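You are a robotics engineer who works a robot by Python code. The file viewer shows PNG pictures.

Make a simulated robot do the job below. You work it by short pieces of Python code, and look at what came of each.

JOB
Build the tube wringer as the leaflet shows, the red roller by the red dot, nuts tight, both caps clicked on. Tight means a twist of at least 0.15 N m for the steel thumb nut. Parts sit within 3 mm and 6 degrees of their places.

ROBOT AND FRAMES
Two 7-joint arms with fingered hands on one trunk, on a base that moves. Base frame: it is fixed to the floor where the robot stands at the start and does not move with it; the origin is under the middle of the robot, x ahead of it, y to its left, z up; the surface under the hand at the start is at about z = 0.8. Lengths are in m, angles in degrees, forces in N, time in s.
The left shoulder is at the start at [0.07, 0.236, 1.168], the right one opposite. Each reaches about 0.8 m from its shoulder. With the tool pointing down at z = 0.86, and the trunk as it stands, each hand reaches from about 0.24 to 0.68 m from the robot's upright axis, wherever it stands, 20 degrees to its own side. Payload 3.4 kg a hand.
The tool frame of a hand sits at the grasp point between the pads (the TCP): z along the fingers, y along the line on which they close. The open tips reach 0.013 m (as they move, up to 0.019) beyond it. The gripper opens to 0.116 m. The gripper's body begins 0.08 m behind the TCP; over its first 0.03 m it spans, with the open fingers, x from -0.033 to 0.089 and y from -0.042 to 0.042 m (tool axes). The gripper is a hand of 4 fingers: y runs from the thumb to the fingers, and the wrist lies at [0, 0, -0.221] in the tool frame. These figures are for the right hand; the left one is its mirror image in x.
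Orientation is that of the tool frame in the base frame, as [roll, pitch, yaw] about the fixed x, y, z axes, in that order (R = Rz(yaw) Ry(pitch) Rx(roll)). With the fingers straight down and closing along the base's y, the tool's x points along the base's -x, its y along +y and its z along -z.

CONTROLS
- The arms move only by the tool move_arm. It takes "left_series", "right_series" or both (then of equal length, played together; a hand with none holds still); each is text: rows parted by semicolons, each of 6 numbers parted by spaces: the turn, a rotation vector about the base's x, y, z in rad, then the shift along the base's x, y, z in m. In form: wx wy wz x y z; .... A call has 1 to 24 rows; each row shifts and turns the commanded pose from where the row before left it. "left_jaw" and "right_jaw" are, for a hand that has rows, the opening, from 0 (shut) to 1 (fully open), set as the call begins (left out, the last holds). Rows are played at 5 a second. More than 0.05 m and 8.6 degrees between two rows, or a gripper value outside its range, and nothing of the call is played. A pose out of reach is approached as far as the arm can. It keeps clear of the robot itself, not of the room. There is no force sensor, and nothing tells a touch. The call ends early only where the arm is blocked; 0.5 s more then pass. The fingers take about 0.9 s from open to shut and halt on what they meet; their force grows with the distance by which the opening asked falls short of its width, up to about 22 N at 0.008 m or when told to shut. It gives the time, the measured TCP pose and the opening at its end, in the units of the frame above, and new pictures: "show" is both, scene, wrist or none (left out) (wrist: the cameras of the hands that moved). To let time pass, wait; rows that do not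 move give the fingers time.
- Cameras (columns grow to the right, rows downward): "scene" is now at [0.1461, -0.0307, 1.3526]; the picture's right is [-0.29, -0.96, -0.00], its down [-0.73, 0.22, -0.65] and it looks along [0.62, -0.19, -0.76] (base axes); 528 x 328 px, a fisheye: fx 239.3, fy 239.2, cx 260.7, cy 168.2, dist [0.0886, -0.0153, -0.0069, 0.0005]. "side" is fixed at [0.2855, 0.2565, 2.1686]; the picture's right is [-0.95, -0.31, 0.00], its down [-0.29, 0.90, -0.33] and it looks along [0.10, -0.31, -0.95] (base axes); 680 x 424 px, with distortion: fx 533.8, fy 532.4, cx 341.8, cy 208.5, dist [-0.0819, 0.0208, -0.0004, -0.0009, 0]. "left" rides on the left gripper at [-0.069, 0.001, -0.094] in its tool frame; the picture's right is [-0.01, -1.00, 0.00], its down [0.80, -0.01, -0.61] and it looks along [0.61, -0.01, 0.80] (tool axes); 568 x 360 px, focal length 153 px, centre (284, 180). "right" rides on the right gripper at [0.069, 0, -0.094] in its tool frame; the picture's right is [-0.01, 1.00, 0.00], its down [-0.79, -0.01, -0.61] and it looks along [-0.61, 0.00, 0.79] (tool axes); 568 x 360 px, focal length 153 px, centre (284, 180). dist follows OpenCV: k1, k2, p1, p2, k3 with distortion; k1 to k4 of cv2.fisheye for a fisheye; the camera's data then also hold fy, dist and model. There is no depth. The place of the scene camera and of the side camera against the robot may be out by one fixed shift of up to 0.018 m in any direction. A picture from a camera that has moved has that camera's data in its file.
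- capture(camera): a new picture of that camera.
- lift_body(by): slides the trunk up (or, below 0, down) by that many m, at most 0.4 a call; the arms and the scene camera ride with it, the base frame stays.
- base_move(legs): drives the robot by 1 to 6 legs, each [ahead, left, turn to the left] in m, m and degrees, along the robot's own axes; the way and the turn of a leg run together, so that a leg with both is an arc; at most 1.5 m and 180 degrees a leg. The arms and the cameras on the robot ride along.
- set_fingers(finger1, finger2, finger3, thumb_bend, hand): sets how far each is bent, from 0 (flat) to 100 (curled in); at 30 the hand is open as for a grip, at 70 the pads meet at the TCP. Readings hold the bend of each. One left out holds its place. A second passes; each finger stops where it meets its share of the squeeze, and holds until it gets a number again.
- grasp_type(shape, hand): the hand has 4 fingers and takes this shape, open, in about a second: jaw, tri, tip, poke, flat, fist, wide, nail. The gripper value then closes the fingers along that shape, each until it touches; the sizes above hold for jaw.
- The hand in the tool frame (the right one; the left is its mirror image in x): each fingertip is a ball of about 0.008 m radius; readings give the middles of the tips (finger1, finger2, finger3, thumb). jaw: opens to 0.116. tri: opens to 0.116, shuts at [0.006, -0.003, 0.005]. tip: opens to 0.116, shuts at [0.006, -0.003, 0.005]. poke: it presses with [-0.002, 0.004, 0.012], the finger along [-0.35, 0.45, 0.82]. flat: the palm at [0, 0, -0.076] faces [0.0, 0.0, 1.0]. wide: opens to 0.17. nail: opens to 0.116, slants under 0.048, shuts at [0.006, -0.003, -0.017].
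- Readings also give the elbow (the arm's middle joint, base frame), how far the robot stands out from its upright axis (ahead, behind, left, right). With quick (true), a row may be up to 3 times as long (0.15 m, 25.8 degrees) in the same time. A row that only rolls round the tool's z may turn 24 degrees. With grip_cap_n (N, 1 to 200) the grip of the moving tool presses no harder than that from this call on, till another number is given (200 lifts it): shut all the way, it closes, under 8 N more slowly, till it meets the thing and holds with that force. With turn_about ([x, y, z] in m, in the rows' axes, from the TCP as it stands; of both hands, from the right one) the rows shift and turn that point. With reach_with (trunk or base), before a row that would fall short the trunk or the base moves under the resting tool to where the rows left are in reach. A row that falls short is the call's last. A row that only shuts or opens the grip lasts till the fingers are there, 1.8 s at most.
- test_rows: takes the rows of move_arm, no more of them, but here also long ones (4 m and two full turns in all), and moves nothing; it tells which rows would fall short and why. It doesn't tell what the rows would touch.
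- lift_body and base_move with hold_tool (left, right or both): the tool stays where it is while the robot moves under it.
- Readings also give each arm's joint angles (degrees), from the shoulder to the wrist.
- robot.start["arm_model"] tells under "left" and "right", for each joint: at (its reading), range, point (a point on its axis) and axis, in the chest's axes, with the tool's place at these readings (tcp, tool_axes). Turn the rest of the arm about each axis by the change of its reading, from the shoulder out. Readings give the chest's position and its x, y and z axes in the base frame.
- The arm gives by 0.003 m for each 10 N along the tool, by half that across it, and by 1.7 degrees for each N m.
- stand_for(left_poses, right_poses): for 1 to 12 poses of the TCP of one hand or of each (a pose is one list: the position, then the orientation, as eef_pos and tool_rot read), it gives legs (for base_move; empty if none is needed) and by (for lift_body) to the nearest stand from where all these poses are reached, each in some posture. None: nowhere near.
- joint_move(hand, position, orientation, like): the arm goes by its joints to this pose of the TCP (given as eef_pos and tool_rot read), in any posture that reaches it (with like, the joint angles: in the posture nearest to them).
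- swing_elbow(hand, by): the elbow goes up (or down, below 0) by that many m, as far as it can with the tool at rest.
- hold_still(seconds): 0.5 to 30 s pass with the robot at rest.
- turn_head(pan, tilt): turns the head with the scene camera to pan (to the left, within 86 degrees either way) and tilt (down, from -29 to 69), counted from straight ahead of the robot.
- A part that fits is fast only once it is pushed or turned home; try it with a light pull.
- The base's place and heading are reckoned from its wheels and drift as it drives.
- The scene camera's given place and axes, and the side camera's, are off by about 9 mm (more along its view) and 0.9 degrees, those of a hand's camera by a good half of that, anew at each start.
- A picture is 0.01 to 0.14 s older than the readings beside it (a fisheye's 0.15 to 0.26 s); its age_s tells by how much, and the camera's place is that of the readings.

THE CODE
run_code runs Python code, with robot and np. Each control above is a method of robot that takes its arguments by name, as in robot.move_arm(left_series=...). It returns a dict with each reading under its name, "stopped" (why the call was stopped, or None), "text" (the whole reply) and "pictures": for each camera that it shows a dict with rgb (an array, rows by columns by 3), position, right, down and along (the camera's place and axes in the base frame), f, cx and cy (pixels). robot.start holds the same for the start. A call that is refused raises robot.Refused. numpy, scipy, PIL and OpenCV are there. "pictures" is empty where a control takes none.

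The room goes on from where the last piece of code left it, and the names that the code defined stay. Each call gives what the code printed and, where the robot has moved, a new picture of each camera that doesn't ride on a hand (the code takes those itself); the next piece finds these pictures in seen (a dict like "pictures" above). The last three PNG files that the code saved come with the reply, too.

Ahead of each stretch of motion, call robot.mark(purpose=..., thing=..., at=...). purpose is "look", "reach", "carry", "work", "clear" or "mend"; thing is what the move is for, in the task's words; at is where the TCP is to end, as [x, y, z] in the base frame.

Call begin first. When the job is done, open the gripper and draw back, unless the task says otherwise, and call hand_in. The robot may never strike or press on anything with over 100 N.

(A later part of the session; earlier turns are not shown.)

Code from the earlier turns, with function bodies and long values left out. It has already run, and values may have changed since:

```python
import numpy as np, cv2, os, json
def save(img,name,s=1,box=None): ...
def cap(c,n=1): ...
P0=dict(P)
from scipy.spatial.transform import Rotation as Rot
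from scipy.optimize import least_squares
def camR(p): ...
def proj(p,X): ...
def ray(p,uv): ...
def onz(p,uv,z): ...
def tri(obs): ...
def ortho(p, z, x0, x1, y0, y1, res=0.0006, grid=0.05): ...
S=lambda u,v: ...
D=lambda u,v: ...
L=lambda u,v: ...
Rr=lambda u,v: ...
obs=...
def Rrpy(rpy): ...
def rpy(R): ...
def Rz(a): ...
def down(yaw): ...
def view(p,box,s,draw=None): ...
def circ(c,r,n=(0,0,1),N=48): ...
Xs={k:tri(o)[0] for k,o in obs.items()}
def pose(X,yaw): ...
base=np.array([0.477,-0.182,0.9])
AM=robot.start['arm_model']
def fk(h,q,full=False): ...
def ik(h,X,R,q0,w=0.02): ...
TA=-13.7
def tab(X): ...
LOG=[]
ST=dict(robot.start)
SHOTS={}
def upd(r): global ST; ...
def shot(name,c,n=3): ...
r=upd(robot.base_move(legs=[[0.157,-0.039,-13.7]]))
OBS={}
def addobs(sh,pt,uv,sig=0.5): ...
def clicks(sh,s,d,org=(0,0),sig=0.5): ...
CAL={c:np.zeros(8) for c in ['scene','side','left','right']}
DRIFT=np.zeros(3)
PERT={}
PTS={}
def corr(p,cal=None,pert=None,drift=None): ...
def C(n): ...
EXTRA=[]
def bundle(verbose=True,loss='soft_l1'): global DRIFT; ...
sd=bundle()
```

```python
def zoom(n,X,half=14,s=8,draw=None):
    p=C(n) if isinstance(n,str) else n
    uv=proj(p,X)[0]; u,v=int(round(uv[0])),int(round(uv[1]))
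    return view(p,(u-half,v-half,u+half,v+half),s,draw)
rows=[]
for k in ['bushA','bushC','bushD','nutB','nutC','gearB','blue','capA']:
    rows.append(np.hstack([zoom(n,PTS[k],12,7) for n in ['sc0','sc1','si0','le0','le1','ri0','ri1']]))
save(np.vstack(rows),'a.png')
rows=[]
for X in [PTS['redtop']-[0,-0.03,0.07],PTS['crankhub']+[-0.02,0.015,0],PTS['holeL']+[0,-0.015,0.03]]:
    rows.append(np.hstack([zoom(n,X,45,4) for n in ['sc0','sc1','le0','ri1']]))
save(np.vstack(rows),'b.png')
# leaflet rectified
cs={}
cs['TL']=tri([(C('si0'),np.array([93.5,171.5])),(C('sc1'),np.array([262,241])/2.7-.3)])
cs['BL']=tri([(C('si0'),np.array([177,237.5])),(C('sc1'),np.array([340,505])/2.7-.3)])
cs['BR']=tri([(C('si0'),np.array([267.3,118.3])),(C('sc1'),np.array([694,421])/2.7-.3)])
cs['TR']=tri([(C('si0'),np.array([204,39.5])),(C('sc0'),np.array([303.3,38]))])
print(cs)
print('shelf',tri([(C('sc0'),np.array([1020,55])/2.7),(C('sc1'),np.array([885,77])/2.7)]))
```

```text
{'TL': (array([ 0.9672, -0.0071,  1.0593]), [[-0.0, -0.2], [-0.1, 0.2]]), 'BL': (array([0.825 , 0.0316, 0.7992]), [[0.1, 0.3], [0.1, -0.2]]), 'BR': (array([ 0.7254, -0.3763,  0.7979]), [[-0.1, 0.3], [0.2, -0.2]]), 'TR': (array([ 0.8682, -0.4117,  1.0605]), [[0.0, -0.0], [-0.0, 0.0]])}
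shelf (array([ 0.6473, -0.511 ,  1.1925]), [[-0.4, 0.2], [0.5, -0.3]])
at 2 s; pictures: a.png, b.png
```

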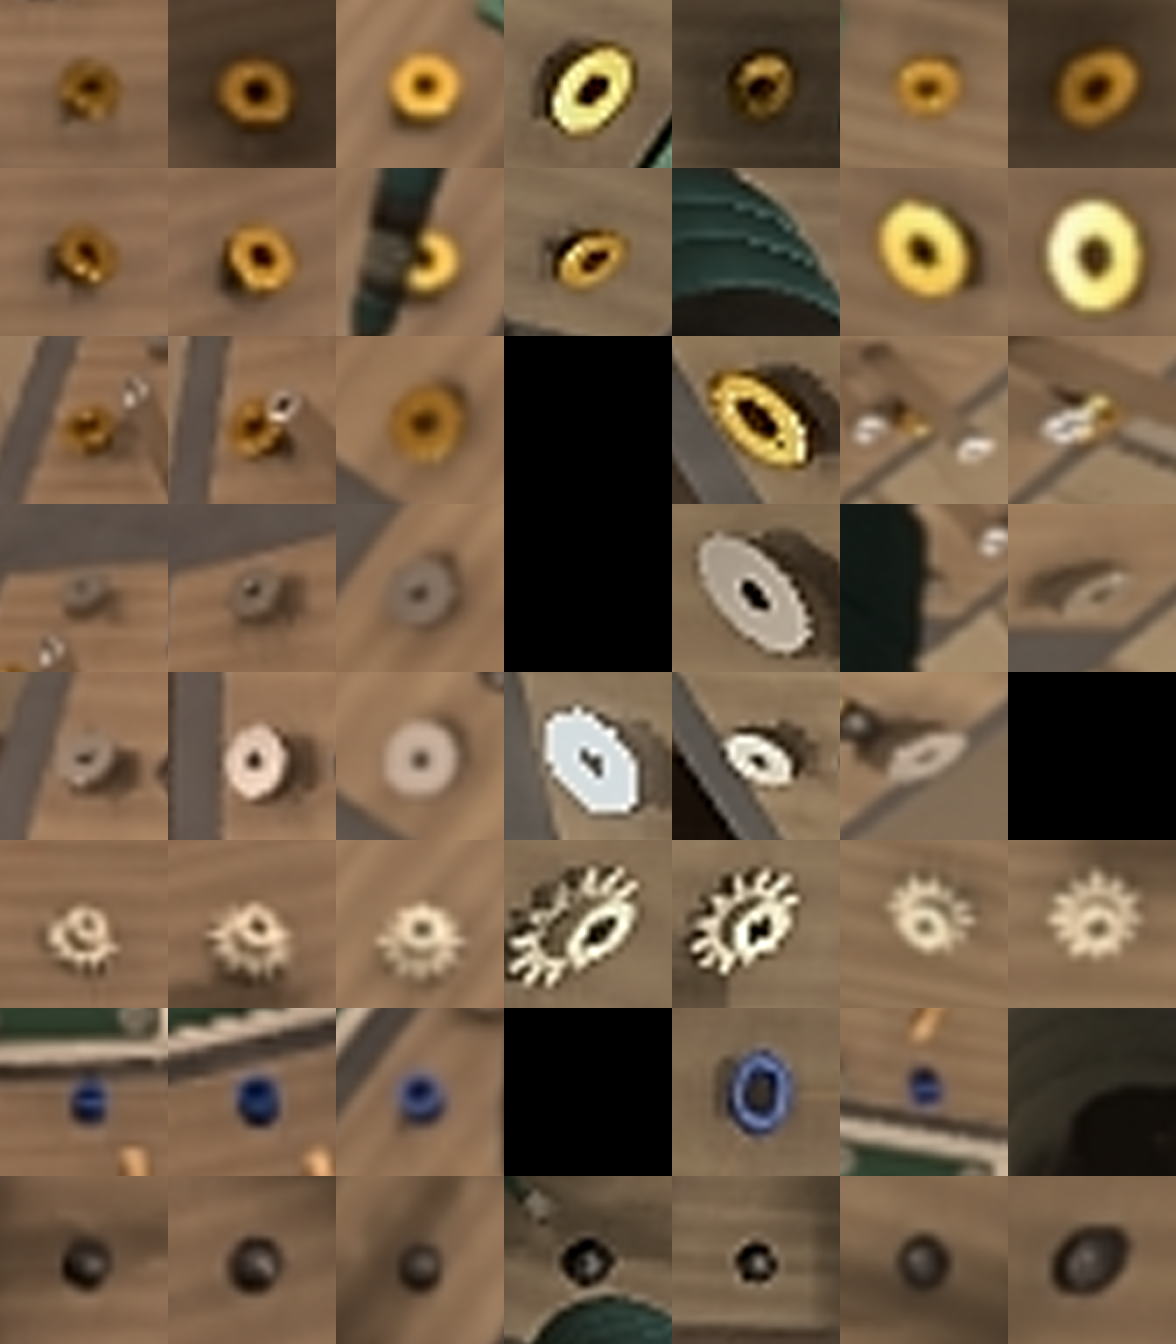

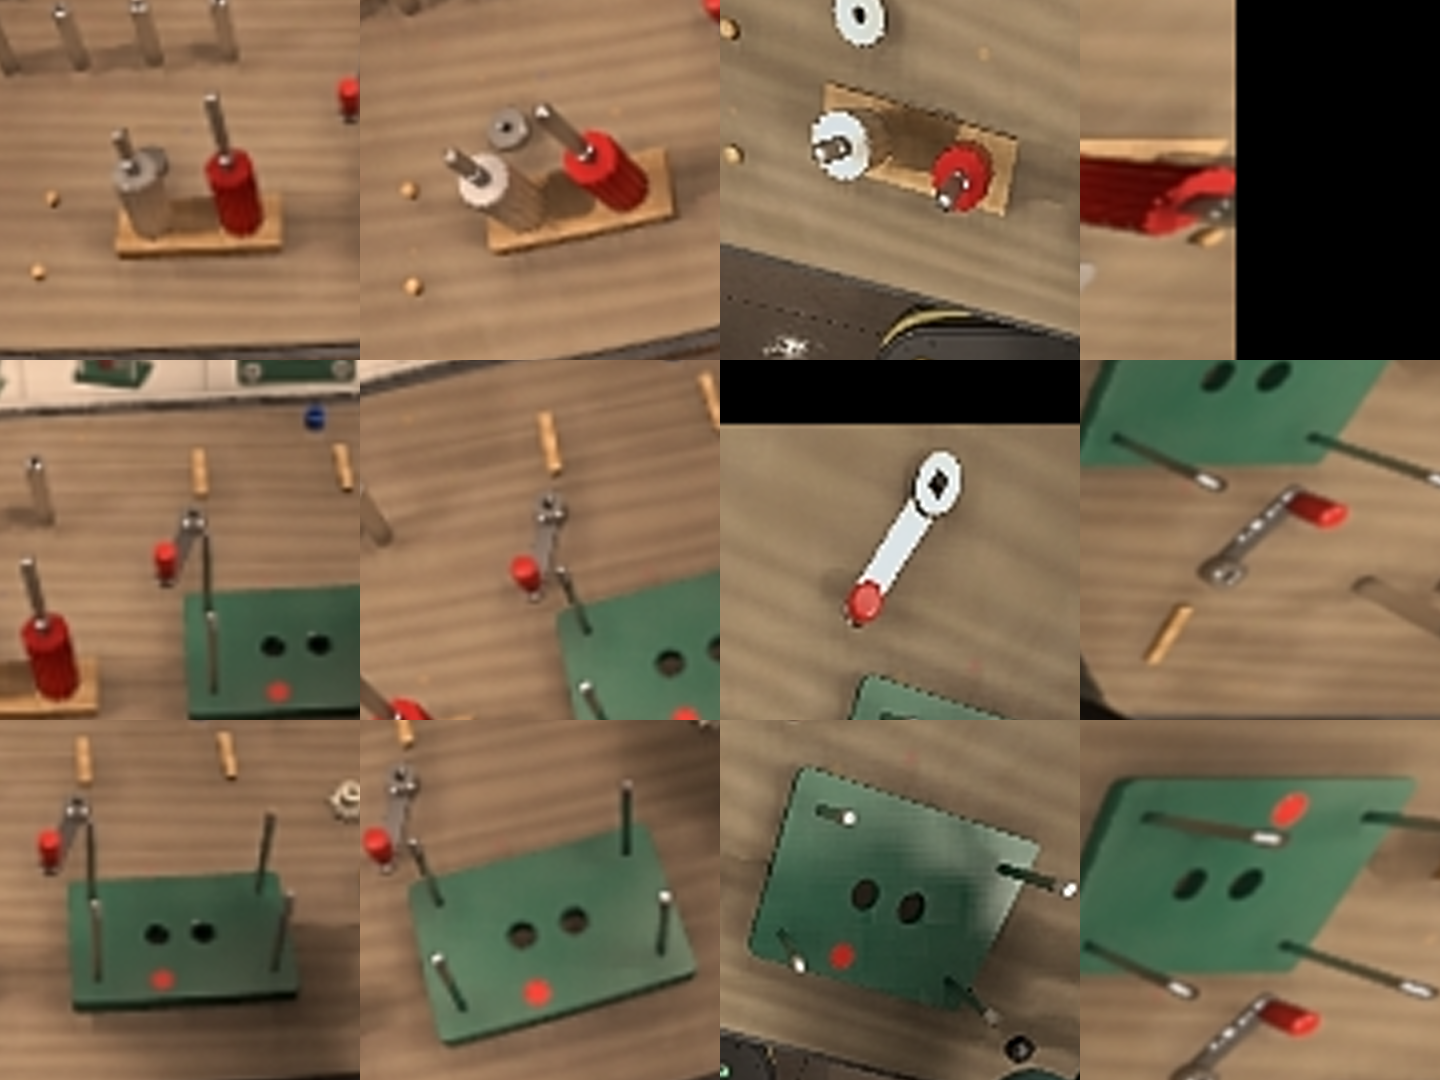

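```python
def tcp(h): return np.array(ST[h+'_eef_pos']),Rrpy(ST[h+'_tool_rot'])
CMD={h:[tcp(h)[0],tcp(h)[1]] for h in('left','right')}
from scipy.spatial.transform import Slerp
def bez(P,t):
    P=[np.array(p,float) for p in P]
    while len(P)>1: P=[(1-t)*a+t*b for a,b in zip(P[:-1],P[1:])]
    return P[0]
def ease(t,k=1.0): return (1-k)*t+k*(t*t*(3-2*t))
def rounded(pts,rad):
    pts=[np.array(p,float) for p in pts]; out=[pts[0]]
    for a,b,c in zip(pts[:-2],pts[1:-1],pts[2:]):
        la,lc=np.linalg.norm(b-a),np.linalg.norm(c-b)
        if la<1e-6 or lc<1e-6: out.append(b); continue
        ra,rc=min(rad,la*0.5),min(rad,lc*0.5)
        out+=[bez([b+(a-b)/la*ra,b,b+(c-b)/lc*rc],t) for t in np.linspace(0,1,12)]
    out.append(pts[-1]); return np.array(out)
def plan(h,X,R=None,via=(),n=None,rad=0.04,vmax=0.042,wmax=8.0,rot=(0,1),dyaw=None,k=0.7):
    p0,R0=CMD[h]; R=R0 if R is None else R
    path=rounded([p0]+list(via)+[X],rad); s=np.r_[0,np.cumsum(np.linalg.norm(np.diff(path,axis=0),axis=1))]
    if dyaw is None: rv=Rot.from_matrix(R@R0.T).as_rotvec(); dy=0
    else: dy=dyaw; rv=Rot.from_matrix(R@(Rz(dy)@R0).T).as_rotvec()
    ang=np.degrees(np.linalg.norm(rv))+abs(dy); pk=1+0.5*k
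    if n is None: n=max(1,int(np.ceil(max(s[-1]*pk/vmax,ang*pk/wmax/(rot[1]-rot[0])))))
    out=[]
    for i in range(1,n+1):
        t=i/n; e=ease(t,k); p=np.array([np.interp(e*s[-1],s,path[:,j]) for j in range(3)])
        er=ease(np.clip((t-rot[0])/(rot[1]-rot[0]),0,1),k)
        out.append((p,Rot.from_rotvec(rv*er).as_matrix()@Rz(dy*er)@R0))
    return out
def series(h,poses):
    p0,R0=CMD[h]; rows=[]
    for p,R in poses:
        rows.append(' '.join('%.6f'%v for v in np.r_[Rot.from_matrix(R@R0.T).as_rotvec(),p-p0])); p0,R0=p,R
    return '; '.join(rows)
def yawof(R): 
    x=-R[:,0]; return np.degrees(np.arctan2(x[1],x[0]))
def tilt(R): return np.degrees(Rot.from_matrix(R@down(yawof(R)).T).as_rotvec()[:2])
def rep(h):
    p,R=tcp(h); c,Rc=CMD[h]
    print(h,'t=%.1f'%ST['time'],p,'yaw %.1f'%yawof(R),'err mm',((p-c)*1000).round(1),'deg',np.degrees(Rot.from_matrix(R@Rc.T).as_rotvec()).round(1),'w',ST[h+'_gripper_width'],'q',np.round(ST[h+'_joint angles']).astype(int).tolist(),'chest z',ST['chest position'][2])
def play(left=None,right=None,lj=None,rj=None,quiet=False,**kw):
    P={h:v for h,v in(('left',left),('right',right)) if v}
    n=max(len(v) for v in P.values())
    for h in P: P[h]=list(P[h])+[P[h][-1]]*(n-len(P[h]))
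    for i0 in range(0,n,24):
        a=dict(kw)
        for h in P: a[h+'_series']=series(h,P[h][i0:i0+24])
        if i0==0:
            if lj is not None: a['left_jaw']=float(lj)
            if rj is not None: a['right_jaw']=float(rj)
        r=upd(robot.move_arm(**a)); LOG.append((a,r['text']))
        for h in P: CMD[h]=list(P[h][min(i0+24,n)-1])
        extra=[l for l in r['text'].split('\n') if not l.startswith(('time','left_','right_','trunk','robot x','stands','chest','head'))]
        if extra: print(extra)
        if r['stopped']: break
    if not quiet:
        for h in P: rep(h)
    return r
def test(left=None,right=None):
    a={}
    if left: a['left_series']=series('left',left[:24])
    if right: a['right_series']=series('right',right[:24])
    print(robot.test_rows(**a)['text'])
W=lambda w: w/0.116
YT=-13.9
XA=np.r_[PTS['bushA'][:2],0.885]; XL=np.r_[PTS['redtop'][:2],1.02]
pr=plan('right',XA,down(YT+90),via=[XA+[-0.02,-0.04,0.09]],n=17)
pl=plan('left',XL,down(YT+90),n=17)
test(pl,pr)
robot.mark(purpose='reach',thing='brass bushing (right hand); red roller (left hand)',at=XA.tolist())
play(pl,pr,lj=W(0.05),rj=W(0.035))
print(ST['right_fingertips'],ST['right_bend'],ST['left_fingertips'],ST['left_bend'])
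for c in ['scene','left','right']: shot(c[:2]+'2',c,4)
save(SHOTS['le2']['rgb'],'l.png',2.5)
save(SHOTS['ri2']['rgb'],'r.png',2.5)
save(SHOTS['sc2']['rgb'],'s.png',2.7)
```

```text
every row is in reach
left fingertips at the last pose, as now bent (base frame): [[0.437, 0.005, 1.014], [0.428, -0.031, 1.014], [0.556, -0.063, 1.014], [0.565, -0.026, 1.014]]
right fingertips at the last pose, as now bent (base frame): [[0.419, -0.352, 0.88], [0.428, -0.315, 0.88], [0.556, -0.347, 0.88], [0.547, -0.384, 0.88]]
["left joints allow a turn about the tool's z of: [260.0, -90.0]", "right joints allow a turn about the tool's z of: [110.0, -230.0]"]
left t=7.1 [ 0.4966 -0.0291  1.0195] yaw 75.9 err mm [-0.3  0.5 -0.5] deg [-0.1  0.  -0.2] w 0.0494 q [111, 45, -94, 131, -72, 88, 85] chest z 1.1691
right t=7.1 [ 0.4887 -0.3516  0.8847] yaw 75.8 err mm [ 1.1 -2.2 -0.3] deg [-0.1 -0.1 -0.3] w 0.0355 q [-50, 139, 32, 122, -77, 52, 62] chest z 1.1691
[[0.0184, 0.0246, 0.0045], [-0.019, 0.025, 0.0045], [-0.0192, -0.0254, 0.0038], [0.0188, -0.0255, 0.0044]] [58.0, 58.0, 58.0, 58.0] [[-0.0186, 0.0312, 0.0052], [0.0185, 0.0323, 0.0049], [0.0197, -0.0332, 0.0049], [-0.0191, -0.0334, 0.0047]] [53.0, 53.0, 53.0, 53.0]
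at 7 s; pictures: scene, side, l.png, r.png, s.png
```

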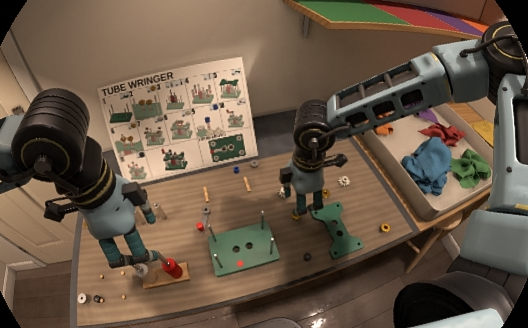

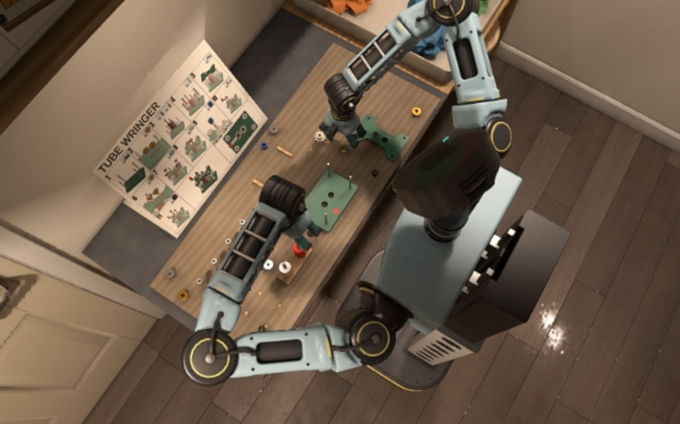

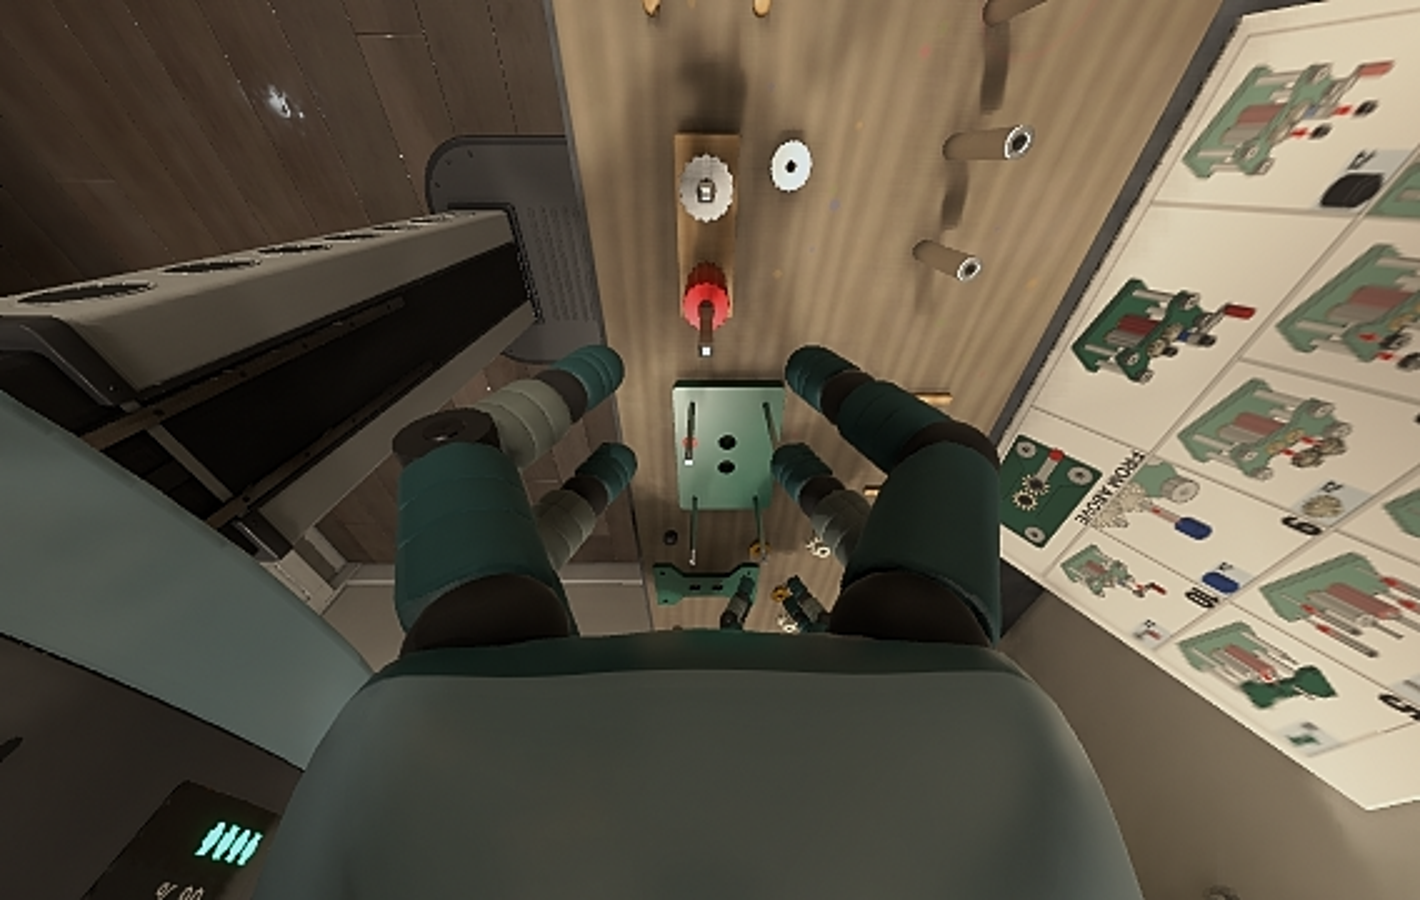

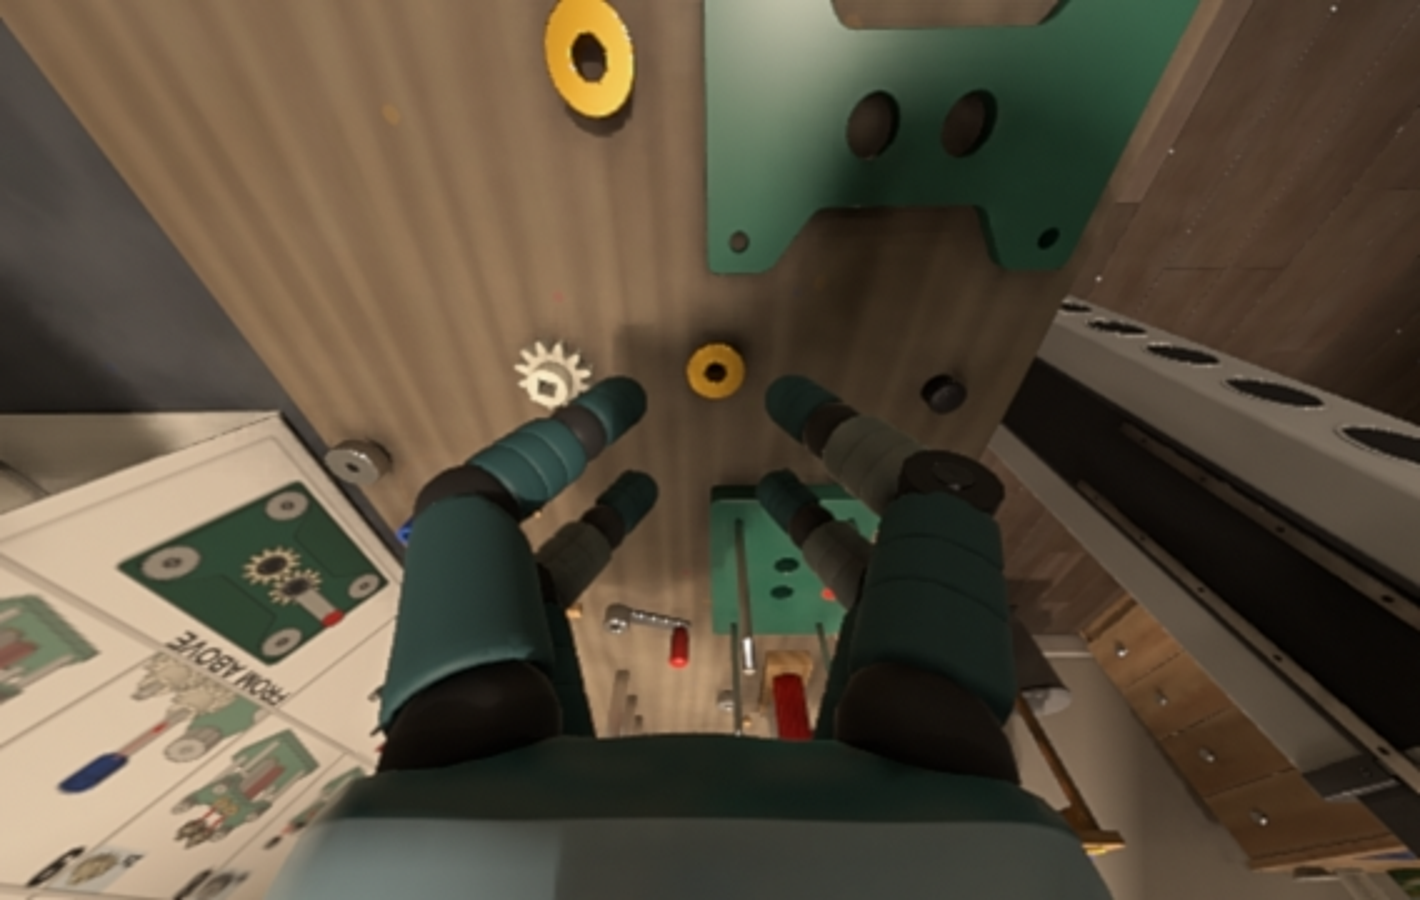

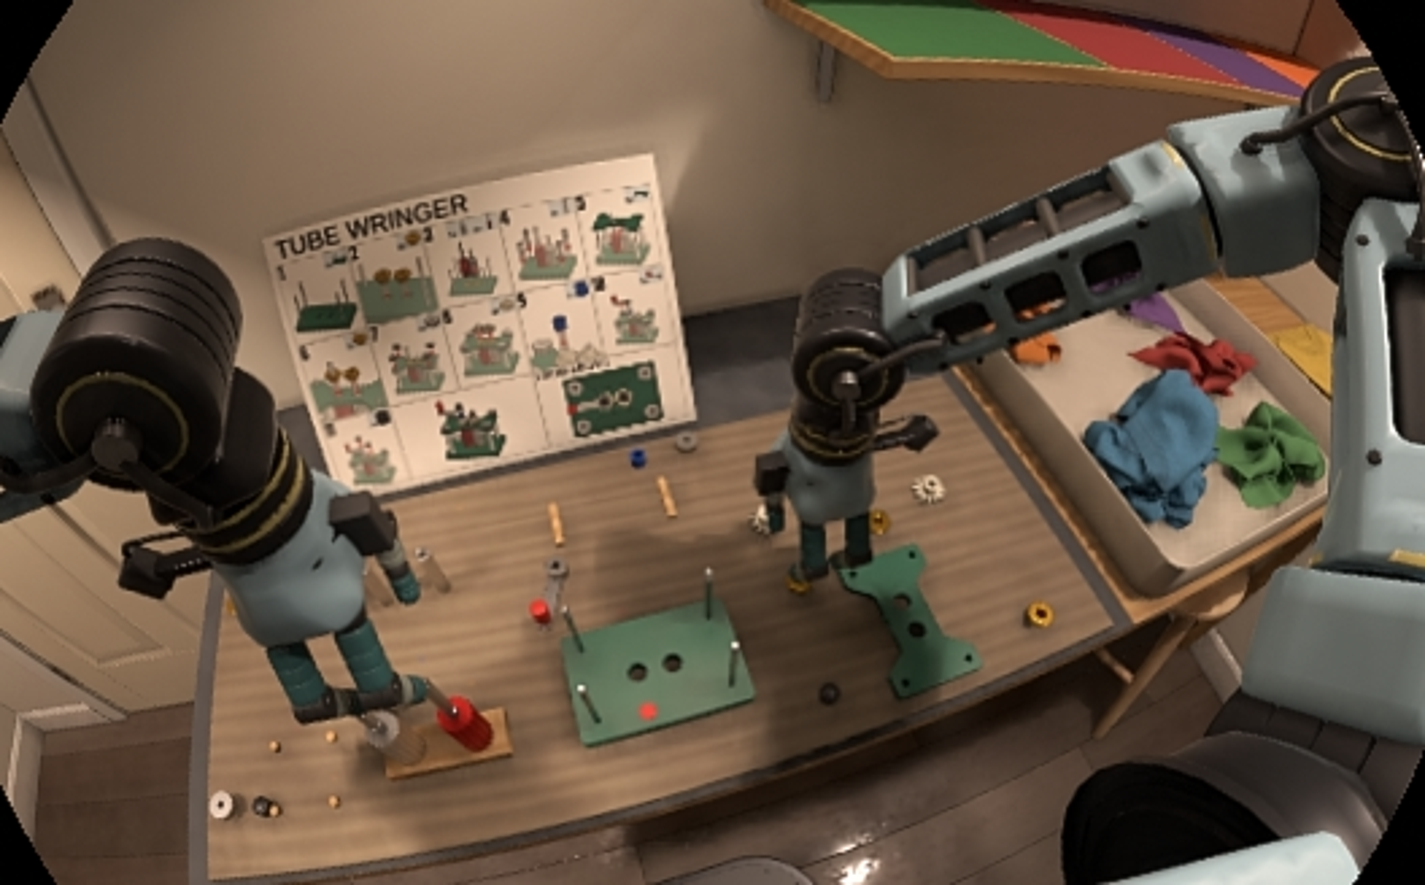

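```python
TL,BL,BR,TR=[cs[k][0] for k in('TL','BL','BR','TR')]
def leaf(p,a0=0,a1=1,b0=0,b1=1,w=1400):
    h=int(w*(b1-b0)*0.297/((a1-a0)*0.42))
    a,b=np.meshgrid(np.linspace(a0,a1,w),np.linspace(b0,b1,h))
    X=(1-b)[...,None]*((1-a)[...,None]*TL+a[...,None]*TR)+b[...,None]*((1-a)[...,None]*BL+a[...,None]*BR)
    uv=proj(p,X.reshape(-1,3)).astype(np.float32)
    return cv2.remap(p['rgb'],uv[:,0].reshape(h,w),uv[:,1].reshape(h,w),cv2.INTER_CUBIC)
save(leaf(C('le2'),0,1,0.1,1),'a.png'); save(leaf(C('ri2'),0.3,1,0.3,1,1200),'b.png')
print(ST['right_elbow'],ST['left_elbow'])
r=robot.capture(camera='right'); print(r.keys())
for k in ['holeR','holeL']:
    test(right=plan('right',np.r_[PTS[k][:2],0.83],via=[np.r_[PTS['bushA'][:2],0.94],np.r_[PTS[k][:2],0.94]]))
```

```text
[0.2974, -0.5099, 1.2899] [0.5136, 0.2762, 1.2385]
dict_keys(['stopped', 'text', 'taken', 'pictures'])
right hand would fall short: row 7, 8, 9, 10 (row 7: joint 1, 2 at its end (1 is at the shoulder); short by 0.036 m and 0.0 degrees; another posture of the arm reaches the last pose; with reach_with the robot looks for a place from which the rows are in reach)
right fingertips at the last pose, as now bent (base frame): [[0.446, -0.218, 0.826], [0.455, -0.181, 0.826], [0.504, -0.193, 0.826], [0.494, -0.23, 0.826]]
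right hand would fall short: row 7, 8, 9, 10, 11 (row 7: joint 1, 2 at its end (1 is at the shoulder); short by 0.039 m and 0.0 degrees; another posture of the arm reaches the last pose; with reach_with the robot looks for a place from which the rows are in reach)
right fingertips at the last pose, as now bent (base frame): [[0.453, -0.187, 0.826], [0.463, -0.15, 0.826], [0.511, -0.163, 0.826], [0.502, -0.199, 0.826]]
at 7 s; pictures: scene, side, a.png, b.png
```

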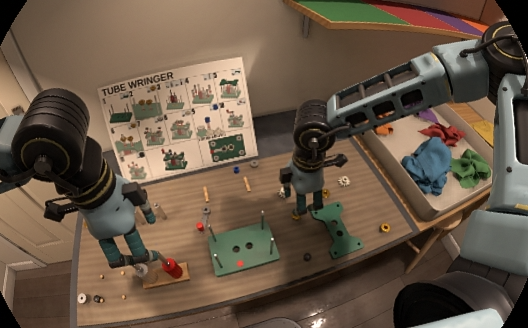

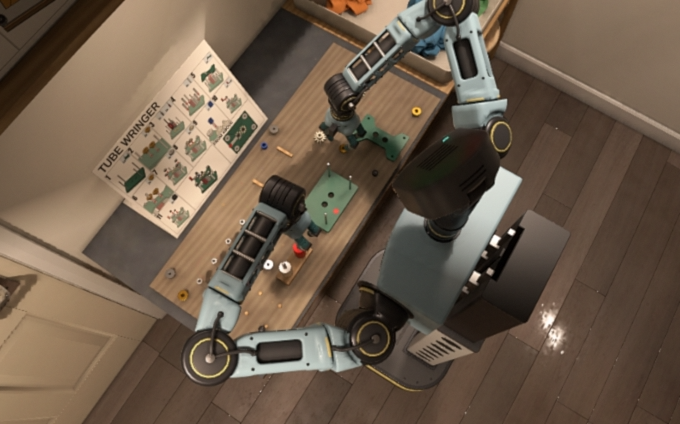

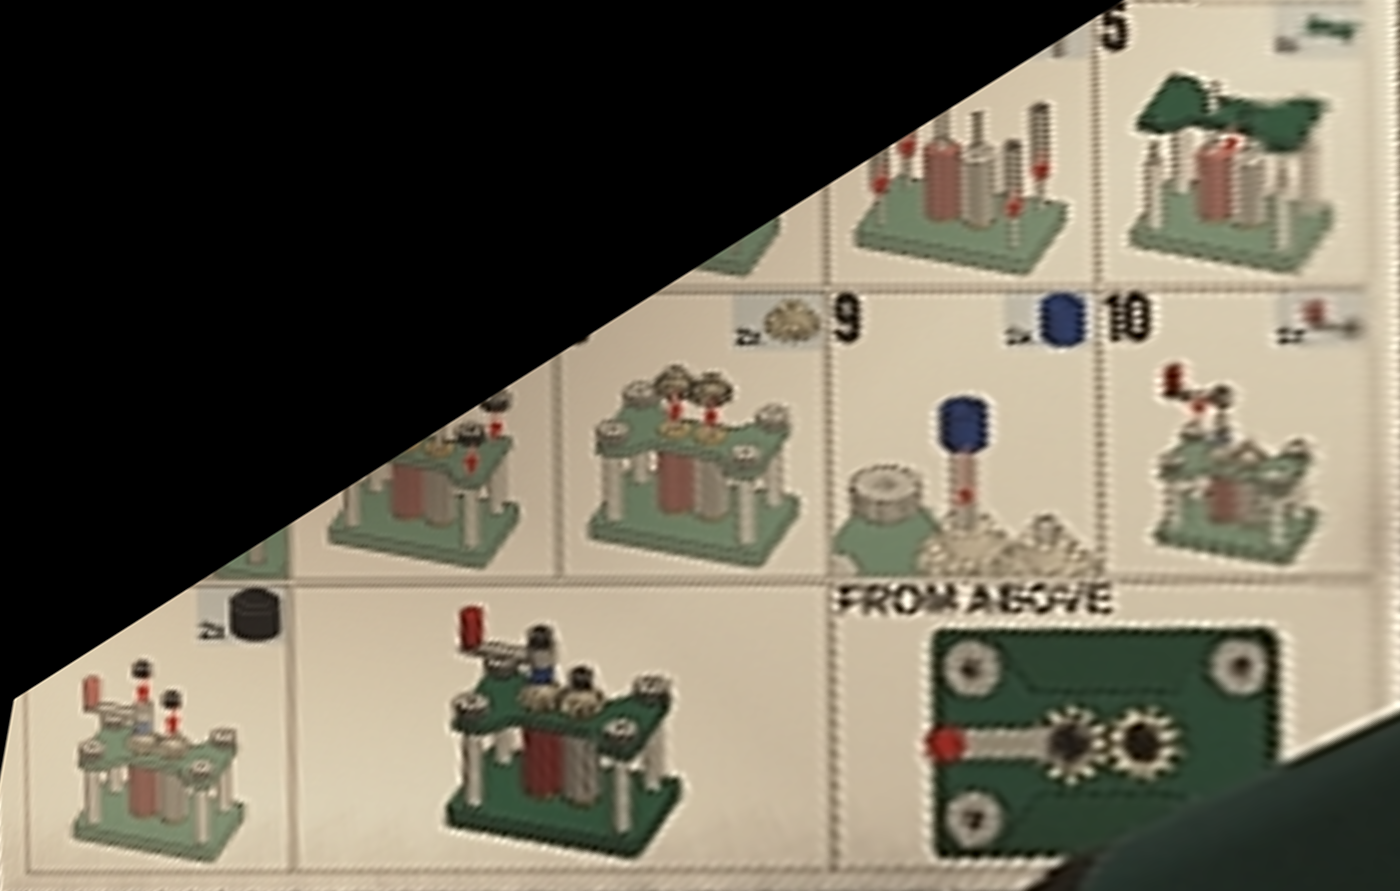

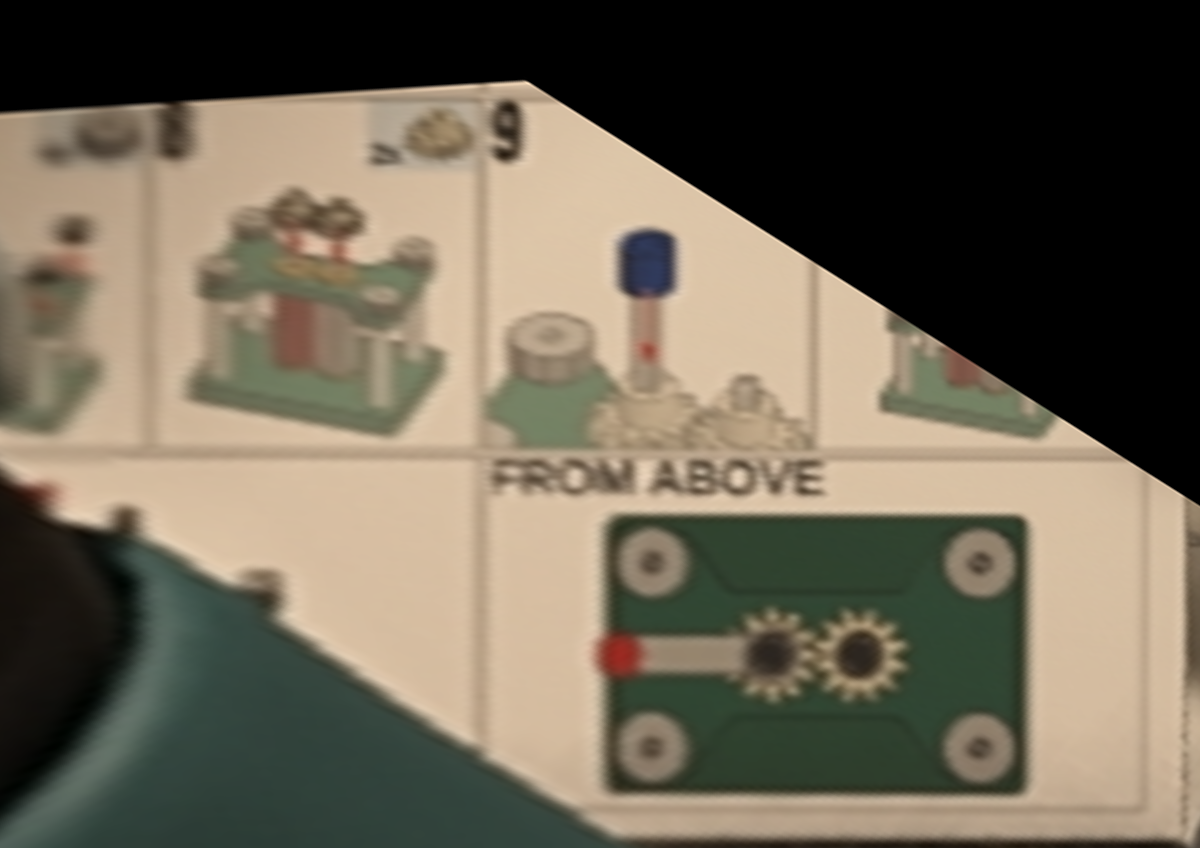

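```python
def chest(): return np.array(ST['chest position']),np.array(ST['chest axes']).T
def fkw(h,q):
    c,A=chest(); p,R,pts,ax=fk(h,q,True); return c+A@p,A@R,c+pts@A.T,ax@A.T
def jac(h,q):
    p,R,pts,ax=fk(h,q,True); return np.vstack([np.cross(ax,p-pts).T,ax.T])
def nullpath(h,q,sign,n=200,step=2.0):
    q=np.array(q,float); X,R=fk(h,q); prev=None; out=[]
    lo,hi=np.array(AM[h]['range']).T
    for i in range(n):
        v=np.linalg.svd(jac(h,q))[2][-1]
        if prev is None: v=v*np.sign(v[0])*sign
        elif v@prev<0: v=-v
        prev=v; q=q+v*step
        for _ in range(3):
            p,Rq=fk(h,q); q=q+np.degrees(np.linalg.pinv(jac(h,q))@np.r_[X-p,Rot.from_matrix(R@Rq.T).as_rotvec()])
        if (q<lo).any() or (q>hi).any(): break
        out.append(q.copy())
    return out
for q in nullpath('right',ST['right_joint angles'],1)[::5]:
    print(q.round(0),fkw('right',q)[2][3])
```

```text
[-49. 140.  31. 122. -76.  51.  62.] [ 0.3015 -0.5045  1.2954]
[-46. 145.  27. 122. -71.  46.  60.] [ 0.3072 -0.4882  1.313 ]
at 7 s; pictures: none, as the robot has not moved
```

```python
for q in nullpath('right',ST['right_joint angles'],-1)[::5]:
    print(q.round(0),fkw('right',q)[2][3])
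c,A=chest()
def ikw(h,X,R,q0,w=0.02):
    c,A=chest(); return ik(h,A.T@(np.array(X)-c),A.T@R,np.array(q0,float),w)
qn,e=ikw('right',XA,down(YT+90),[80,45,-90,120,-95,85,20]); print(qn,e,fkw('right',qn)[2][3])
for q in nullpath('right',qn,1)[::6]: print('+',q.round(0),fkw('right',q)[2][3])
for q in nullpath('right',qn,-1)[::6]: print('-',q.round(0),fkw('right',q)[2][3])
```

```text
[-50. 138.  33. 122. -77.  53.  62.] [ 0.2993 -0.5104  1.288 ]
[-55. 134.  38. 122. -81.  58.  63.] [ 0.2939 -0.5233  1.269 ]
[-59. 130.  44. 122. -84.  62.  64.] [ 0.2888 -0.5337  1.2501]
[-65. 127.  50. 122. -87.  66.  64.] [ 0.2843 -0.5416  1.2317]
[ 78.5851  59.9861 -89.5085 121.6026 -99.78    84.9316  62.1329] 0.0075225160689892006 [ 0.2655 -0.5557  1.1381]
+ [ 80.  60. -91. 122. -99.  84.  62.] [ 0.266  -0.5558  1.1409]
+ [ 87.  60. -99. 122. -97.  81.  63.] [ 0.2693 -0.5558  1.158 ]
+ [  95.   59. -107.  122.  -95.   77.   63.] [ 0.273  -0.5545  1.1755]
+ [ 102.   57. -116.  122.  -92.   73.   63.] [ 0.277  -0.5516  1.1938]
+ [ 109.   55. -124.  122.  -90.   69.   63.] [ 0.2815 -0.5468  1.2134]
+ [ 116.   52. -131.  122.  -86.   65.   63.] [ 0.2866 -0.5396  1.2343]
+ [ 122.   48. -139.  122.  -83.   60.   63.] [ 0.2925 -0.5292  1.2565]
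+ [ 127.   43. -145.  122.  -78.   54.   62.] [ 0.299  -0.5152  1.2792]
- [  77.   60.  -88.  122. -100.   86.   62.] [ 0.265  -0.5556  1.1353]
- [  70.   60.  -80.  122. -102.   89.   61.] [ 0.2619 -0.5539  1.1183]
- [  62.   59.  -72.  122. -105.   92.   60.] [ 0.2589 -0.5508  1.1008]
- [  55.   57.  -63.  122. -108.   96.   59.] [ 0.256  -0.5461  1.0825]
- [  48.   55.  -56.  122. -111.  100.   58.] [ 0.2532 -0.5394  1.063 ]
- [  41.   52.  -48.  122. -114.  104.   56.] [ 0.2506 -0.53    1.0424]
- [  35.   48.  -41.  122. -118.  109.   54.] [ 0.2482 -0.5174  1.0208]
- [  30.   43.  -34.  122. -123.  114.   51.] [ 0.2463 -0.5014  0.999 ]
at 7 s; pictures: none, as the robot has not moved
```

```python
def jpath(h,q0,q1,n=11):
    for t in np.linspace(0,1,n):
        q=(1-t)*np.array(q0)+t*np.array(q1); p,R,pts,ax=fkw(h,q)
        print('%.1f'%t,p.round(3),'z-axis',R[:,2].round(2),'wrist',pts[5].round(3),'elbow',pts[3].round(3))
q0=np.array(ST['right_joint angles'])
for like in ([78,60,-89,122,-100,85,62],[50,55,-58,122,-110,99,58],[36,48,-42,122,-118,108,54]):
    qn,e=ikw('right',XA,down(YT+90),like); print(qn.round(0)); jpath('right',q0,qn)
```

```text
[  78.   60.  -89.  122. -100.   85.   62.]
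0.0 [ 0.486 -0.349  0.888] z-axis [ 0.   -0.01 -1.  ] wrist [ 0.485 -0.348  1.109] elbow [ 0.3   -0.507  1.292]
0.1 [ 0.483 -0.434  0.913] z-axis [ 0.04 -0.09 -0.99] wrist [ 0.473 -0.413  1.133] elbow [ 0.247 -0.527  1.304]
0.2 [ 0.463 -0.494  0.928] z-axis [ 0.06 -0.13 -0.99] wrist [ 0.45  -0.466  1.148] elbow [ 0.197 -0.543  1.298]
0.3 [ 0.44  -0.526  0.928] z-axis [ 0.06 -0.1  -0.99] wrist [ 0.426 -0.503  1.148] elbow [ 0.155 -0.555  1.277]
0.4 [ 0.425 -0.532  0.916] z-axis [ 0.07 -0.04 -1.  ] wrist [ 0.409 -0.522  1.137] elbow [ 0.127 -0.564  1.245]
0.5 [ 0.421 -0.516  0.899] z-axis [ 0.07  0.04 -1.  ] wrist [ 0.404 -0.524  1.12 ] elbow [ 0.116 -0.57   1.207]
0.6 [ 0.429 -0.484  0.883] z-axis [ 0.07  0.12 -0.99] wrist [ 0.413 -0.51   1.103] elbow [ 0.123 -0.574  1.17 ]
0.7 [ 0.444 -0.444  0.874] z-axis [ 0.05  0.17 -0.98] wrist [ 0.432 -0.482  1.092] elbow [ 0.146 -0.575  1.141]
0.8 [ 0.461 -0.403  0.872] z-axis [ 0.03  0.17 -0.98] wrist [ 0.455 -0.442  1.09 ] elbow [ 0.181 -0.572  1.124]
0.9 [ 0.475 -0.369  0.876] z-axis [ 0.    0.12 -0.99] wrist [ 0.475 -0.396  1.096] elbow [ 0.223 -0.566  1.122]
1.0 [ 0.488 -0.349  0.885] z-axis [ 0.  0. -1.] wrist [ 0.488 -0.349  1.106] elbow [ 0.265 -0.556  1.137]
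[  50.   55.  -58.  122. -110.   99.   58.]
0.0 [ 0.486 -0.349  0.888] z-axis [ 0.   -0.01 -1.  ] wrist [ 0.485 -0.348  1.109] elbow [ 0.3   -0.507  1.292]
0.1 [ 0.483 -0.425  0.909] z-axis [ 0.03 -0.09 -1.  ] wrist [ 0.475 -0.405  1.13 ] elbow [ 0.253 -0.529  1.297]
0.2 [ 0.466 -0.481  0.922] z-axis [ 0.04 -0.13 -0.99] wrist [ 0.457 -0.452  1.142] elbow [ 0.207 -0.546  1.288]
0.3 [ 0.445 -0.515  0.924] z-axis [ 0.03 -0.13 -0.99] wrist [ 0.438 -0.486  1.143] elbow [ 0.169 -0.559  1.267]
0.4 [ 0.427 -0.528  0.915] z-axis [ 0.02 -0.1  -1.  ] wrist [ 0.422 -0.506  1.135] elbow [ 0.141 -0.568  1.236]
0.5 [ 0.418 -0.522  0.9  ] z-axis [ 0.01 -0.04 -1.  ] wrist [ 0.416 -0.512  1.121] elbow [ 0.127 -0.573  1.198]
0.6 [ 0.42  -0.5    0.884] z-axis [ 0.    0.01 -1.  ] wrist [ 0.419 -0.504  1.106] elbow [ 0.128 -0.574  1.159]
0.7 [ 0.432 -0.468  0.873] z-axis [-0.01  0.06 -1.  ] wrist [ 0.433 -0.481  1.094] elbow [ 0.143 -0.572  1.122]
0.8 [ 0.449 -0.429  0.869] z-axis [-0.02  0.08 -1.  ] wrist [ 0.452 -0.447  1.09 ] elbow [ 0.172 -0.566  1.093]
0.9 [ 0.469 -0.388  0.873] z-axis [-0.02  0.06 -1.  ] wrist [ 0.472 -0.402  1.094] elbow [ 0.21  -0.556  1.075]
1.0 [ 0.488 -0.349  0.885] z-axis [ 0.  0. -1.] wrist [ 0.488 -0.349  1.106] elbow [ 0.254 -0.542  1.069]
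[  36.   48.  -42.  122. -118.  108.   54.]
0.0 [ 0.486 -0.349  0.888] z-axis [ 0.   -0.01 -1.  ] wrist [ 0.485 -0.348  1.109] elbow [ 0.3   -0.507  1.292]
0.1 [ 0.483 -0.422  0.908] z-axis [ 0.03 -0.09 -1.  ] wrist [ 0.476 -0.402  1.128] elbow [ 0.254 -0.531  1.292]
0.2 [ 0.467 -0.476  0.92 ] z-axis [ 0.03 -0.13 -0.99] wrist [ 0.459 -0.447  1.139] elbow [ 0.209 -0.55   1.28 ]
0.3 [ 0.446 -0.511  0.921] z-axis [ 0.02 -0.14 -0.99] wrist [ 0.441 -0.48   1.14 ] elbow [ 0.172 -0.563  1.256]
0.4 [ 0.428 -0.526  0.912] z-axis [ 0.01 -0.12 -0.99] wrist [ 0.426 -0.5    1.132] elbow [ 0.144 -0.571  1.222]
0.5 [ 0.417 -0.523  0.897] z-axis [-0.01 -0.08 -1.  ] wrist [ 0.419 -0.507  1.118] elbow [ 0.129 -0.574  1.181]
0.6 [ 0.417 -0.505  0.881] z-axis [-0.02 -0.03 -1.  ] wrist [ 0.422 -0.5    1.102] elbow [ 0.128 -0.573  1.139]
0.7 [ 0.427 -0.475  0.869] z-axis [-0.03  0.02 -1.  ] wrist [ 0.434 -0.479  1.091] elbow [ 0.142 -0.566  1.098]
0.8 [ 0.444 -0.437  0.865] z-axis [-0.03  0.04 -1.  ] wrist [ 0.452 -0.446  1.086] elbow [ 0.168 -0.555  1.063]
0.9 [ 0.466 -0.394  0.87 ] z-axis [-0.03  0.04 -1.  ] wrist [ 0.471 -0.402  1.091] elbow [ 0.205 -0.54   1.037]
1.0 [ 0.488 -0.349  0.885] z-axis [ 0.  0. -1.] wrist [ 0.488 -0.349  1.106] elbow [ 0.248 -0.519  1.023]
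at 7 s; pictures: none, as the robot has not moved
```

```python
from scipy.ndimage import map_coordinates, gaussian_filter1d
def samp(p,X):
    uv=proj(p,X.reshape(-1,3)); im=p.get('_f')
    if im is None: im=p['rgb'].astype(float)
    v=np.stack([map_coordinates(im[...,i],[uv[:,1],uv[:,0]],order=3,mode='nearest',prefilter=True) for i in range(3)],1) if len(uv)<0 else cv2.remap(im.astype(np.float32),uv[:,0].reshape(X.shape[:-1]).astype(np.float32),uv[:,1].reshape(X.shape[:-1]).astype(np.float32),cv2.INTER_CUBIC)
    return v.reshape(X.shape[:-1]+(3,))
FEAT={'gray':lambda v:v.mean(-1),'red':lambda v:v[...,0]-v[...,1],'yel':lambda v:(v[...,0]+v[...,1])/2-v[...,2],'grn':lambda v:v[...,1]-v[...,0],'blue':lambda v:v[...,2]-v[...,0],'G':lambda v:v[...,1],'B':lambda v:v[...,2]}
def fitcirc(p,c,r,feat='gray',sign=-1,win=0.003,arc=None,fixr=False,it=3,N=72,show=None,minrel=0.3):
    # sign: sign of d(feature)/d(radius) at the edge; 0 = any colour change. arc: (centre deg, half width) relative to the direction away from the camera
    if isinstance(p,str): p=C(p)
    c=np.array(c,float); r0=r
    for i in range(it):
        th=np.linspace(-np.pi,np.pi,N,endpoint=False)
        away=np.arctan2(*(c-p['position'])[1::-1])
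        if arc is not None:
            arcs=arc if isinstance(arc,list) else [arc]
            th=np.concatenate([np.radians(np.linspace(a-b,a+b,max(5,int(b/2.5)))) for a,b in arcs])
        th=th+away
        w=win if i==0 else max(win*0.55,0.0009)
        rs=np.linspace(max(r-w,0.0003),r+w,61)
        d=np.stack([np.cos(th),np.sin(th),0*th],1)
        X=c+rs[None,:,None]*d[:,None,:]
        v=samp(p,X)
        if sign==0: g=np.linalg.norm(gaussian_filter1d(v,2.5,axis=1,order=1,mode='nearest'),axis=2)
        else: g=sign*gaussian_filter1d(FEAT[feat](v),2.5,axis=1,order=1,mode='nearest')
        j=g.argmax(1); gm=g.max(1); ok=(j>1)&(j<59)&(gm>minrel*np.percentile(gm,70))
        E=X[np.arange(len(th)),j][ok]
        if len(E)<5: return None
        f=lambda x:(np.linalg.norm(E[:,:2]-x[:2],axis=1)-(r0 if fixr else x[2]))*1000
        s=least_squares(f,np.r_[c[:2],r],loss='cauchy',f_scale=0.25,x_scale=0.001)
        c[:2]=s.x[:2]; r=r0 if fixr else s.x[2]
    res=np.median(np.abs(f(s.x)))
    if show is not None:
        uv=proj(p,circ(c,r)); half=int(np.abs(uv-uv.mean(0)).max()*1.35+4)
        im=zoom(p,c,half,110/half,[(E,(255,0,255)),(circ(c,r,N=36),(0,255,255))]); show.append(cv2.resize(im,(220,220)))
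    return dict(c=c,r=r,res=res,n=len(E),uv=proj(p,c)[0])
def sheet(ims,name,cols=6):
    ims=list(ims)
    while len(ims)%cols: ims.append(np.zeros_like(ims[0]))
    save(np.vstack([np.hstack(ims[i:i+cols]) for i in range(0,len(ims),cols)]),name)
clicks('le2',2.5,dict(nutD=(791,166),redtop=(706,351),greytop=(706,191),sp1=(968,268),sp2=(1018,141),holeL=(727,442),holeR=(726,467),capA=(671,538),studNL=(688,462)))
clicks('ri2',2.5,dict(bushA=(716,372),bushB=(589,57),plate_h1=(872,124),plate_h2=(968,123),plate_c1=(738,242),plate_c4=(1048,238),gearA=(547,388),nutA=(353,466),holeL=(782,593),holeR=(786,566),crankhub=(617,625)))
bundle(False)
sh=[]
def meas(n,k,r,sig=0.2,**kw):
    o=fitcirc(n,PTS[k],r,show=sh,**kw)
    if o is None: print(n,k,'failed'); return
    print(n,k,'r %.2f'%(o['r']*1000),'d',((o['c']-PTS[k])*1000).round(2)[:2],'res %.2f'%o['res'],o['n'])
    if sig: addobs(n,k,o['uv'],sig)
    return o
for n in ['ri2','ri1','ri0','le0','le1','si0','sc1']:
    meas(n,'bushA',0.0135,feat='yel',sign=-1)
for n in ['ri2','ri1','ri0','le0','si0']:
    meas(n,'bushB',0.0135,feat='yel',sign=-1)
for n in ['ri1','ri0','si0','sc1']:
    if n!='si0': meas(n,'bushC',0.0135,feat='yel',sign=-1)
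for n in ['ri2','ri1','ri0','le0','sc1']:
    for k in ['plate_h1','plate_h2']: meas(n,k,0.008,feat='grn',sign=1)
for n in ['le2','ri2','ri1','le0','le1','sc1','si1']:
    for k in ['holeL','holeR']: meas(n,k,0.008,feat='grn',sign=1)
for n in ['le2','le0','le1']: meas(n,'nutD',0.013,feat='B',sign=-1)
for n in ['ri1','le0','le1','sc1','si1']: meas(n,'dot',0.007,feat='red',sign=-1)
sheet(sh,'a.png',7)
```

```text
ri2 bushA r 13.01 d [-0.1  -0.23] res 0.34 72
ri1 bushA r 12.41 d [-0.1  -0.63] res 0.51 72
ri0 bushA r 12.93 d [-0.79  0.36] res 0.44 72
le0 bushA r 13.07 d [-0.16 -0.59] res 0.45 72
le1 bushA r 12.41 d [-0.4  -1.08] res 0.51 72
si0 bushA r 12.44 d [-0.82  0.7 ] res 0.51 72
sc1 bushA r 13.07 d [0.19 0.02] res 0.45 72
ri2 bushB r 12.75 d [-0.16  0.56] res 0.18 72
ri1 bushB r 12.93 d [-0.06 -0.44] res 0.54 72
ri0 bushB r 11.87 d [-1.2   0.21] res 0.41 72
le0 bushB r 12.36 d [-0.54 -0.67] res 0.34 72
si0 bushB r 12.96 d [-0.36 -0.41] res 0.45 72
ri1 bushC r 13.44 d [-0.41 -0.97] res 0.28 63
ri0 bushC r 13.19 d [-0.09 -0.77] res 0.57 72
sc1 bushC r 13.04 d [-1.1  -0.23] res 0.53 72
ri2 plate_h1 r 8.08 d [-0.04  0.66] res 0.20 72
ri2 plate_h2 r 8.19 d [0.01 0.41] res 0.18 72
ri1 plate_h1 r 7.09 d [-0.9  -0.85] res 0.36 72
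ri1 plate_h2 r 7.47 d [-0.17 -0.91] res 0.32 72
ri0 plate_h1 r 6.73 d [-1.08 -0.41] res 0.33 72
ri0 plate_h2 r 7.46 d [ 0.3  -0.41] res 0.36 72
le0 plate_h1 r 7.48 d [-0.6   0.14] res 0.46 72
le0 plate_h2 r 7.46 d [-1.17  0.31] res 0.70 72
sc1 plate_h1 r 7.60 d [-1.74  1.95] res 0.49 72
sc1 plate_h2 r 6.90 d [-0.62  0.86] res 0.40 72
le2 holeL r 7.40 d [ 0.16 -0.05] res 0.23 72
le2 holeR r 6.60 d [-0.36 -0.44] res 0.25 72
ri2 holeL r 7.94 d [-0.23 -1.21] res 0.30 72
ri2 holeR r 8.07 d [ 0.62 -0.07] res 0.51 72
ri1 holeL r 7.65 d [-0.23 -0.99] res 0.38 72
ri1 holeR r 7.50 d [-0.39 -0.73] res 0.50 72
le0 holeL r 6.60 d [0.24 0.86] res 0.42 72
le0 holeR r 7.93 d [0.05 0.66] res 0.41 72
le1 holeL r 7.78 d [ 0.49 -0.31] res 0.36 72
le1 holeR r 6.56 d [ 1.55 -0.68] res 0.42 72
sc1 holeL r 6.91 d [-1.28  0.75] res 0.45 72
sc1 holeR r 7.39 d [-1.3   0.59] res 0.44 72
si1 holeL r 6.71 d [-1.13  1.14] res 0.59 72
si1 holeR r 7.13 d [0.05 0.03] res 0.49 72
le2 nutD r 12.51 d [ 0.05 -0.27] res 0.17 72
le0 nutD r 12.54 d [-0.71  0.61] res 0.25 72
le1 nutD r 13.25 d [0.25 1.45] res 0.44 72
ri1 dot r 7.08 d [ 0.34 -0.26] res 0.34 72
le0 dot r 6.46 d [-0.11 -0.78] res 0.36 72
le1 dot r 6.26 d [-0.54 -0.01] res 0.67 72
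sc1 dot r 6.95 d [-0.93  0.68] res 0.39 72
si1 dot r 7.04 d [ 0.8 -0.1] res 0.46 72
at 7 s; pictures: a.png
```

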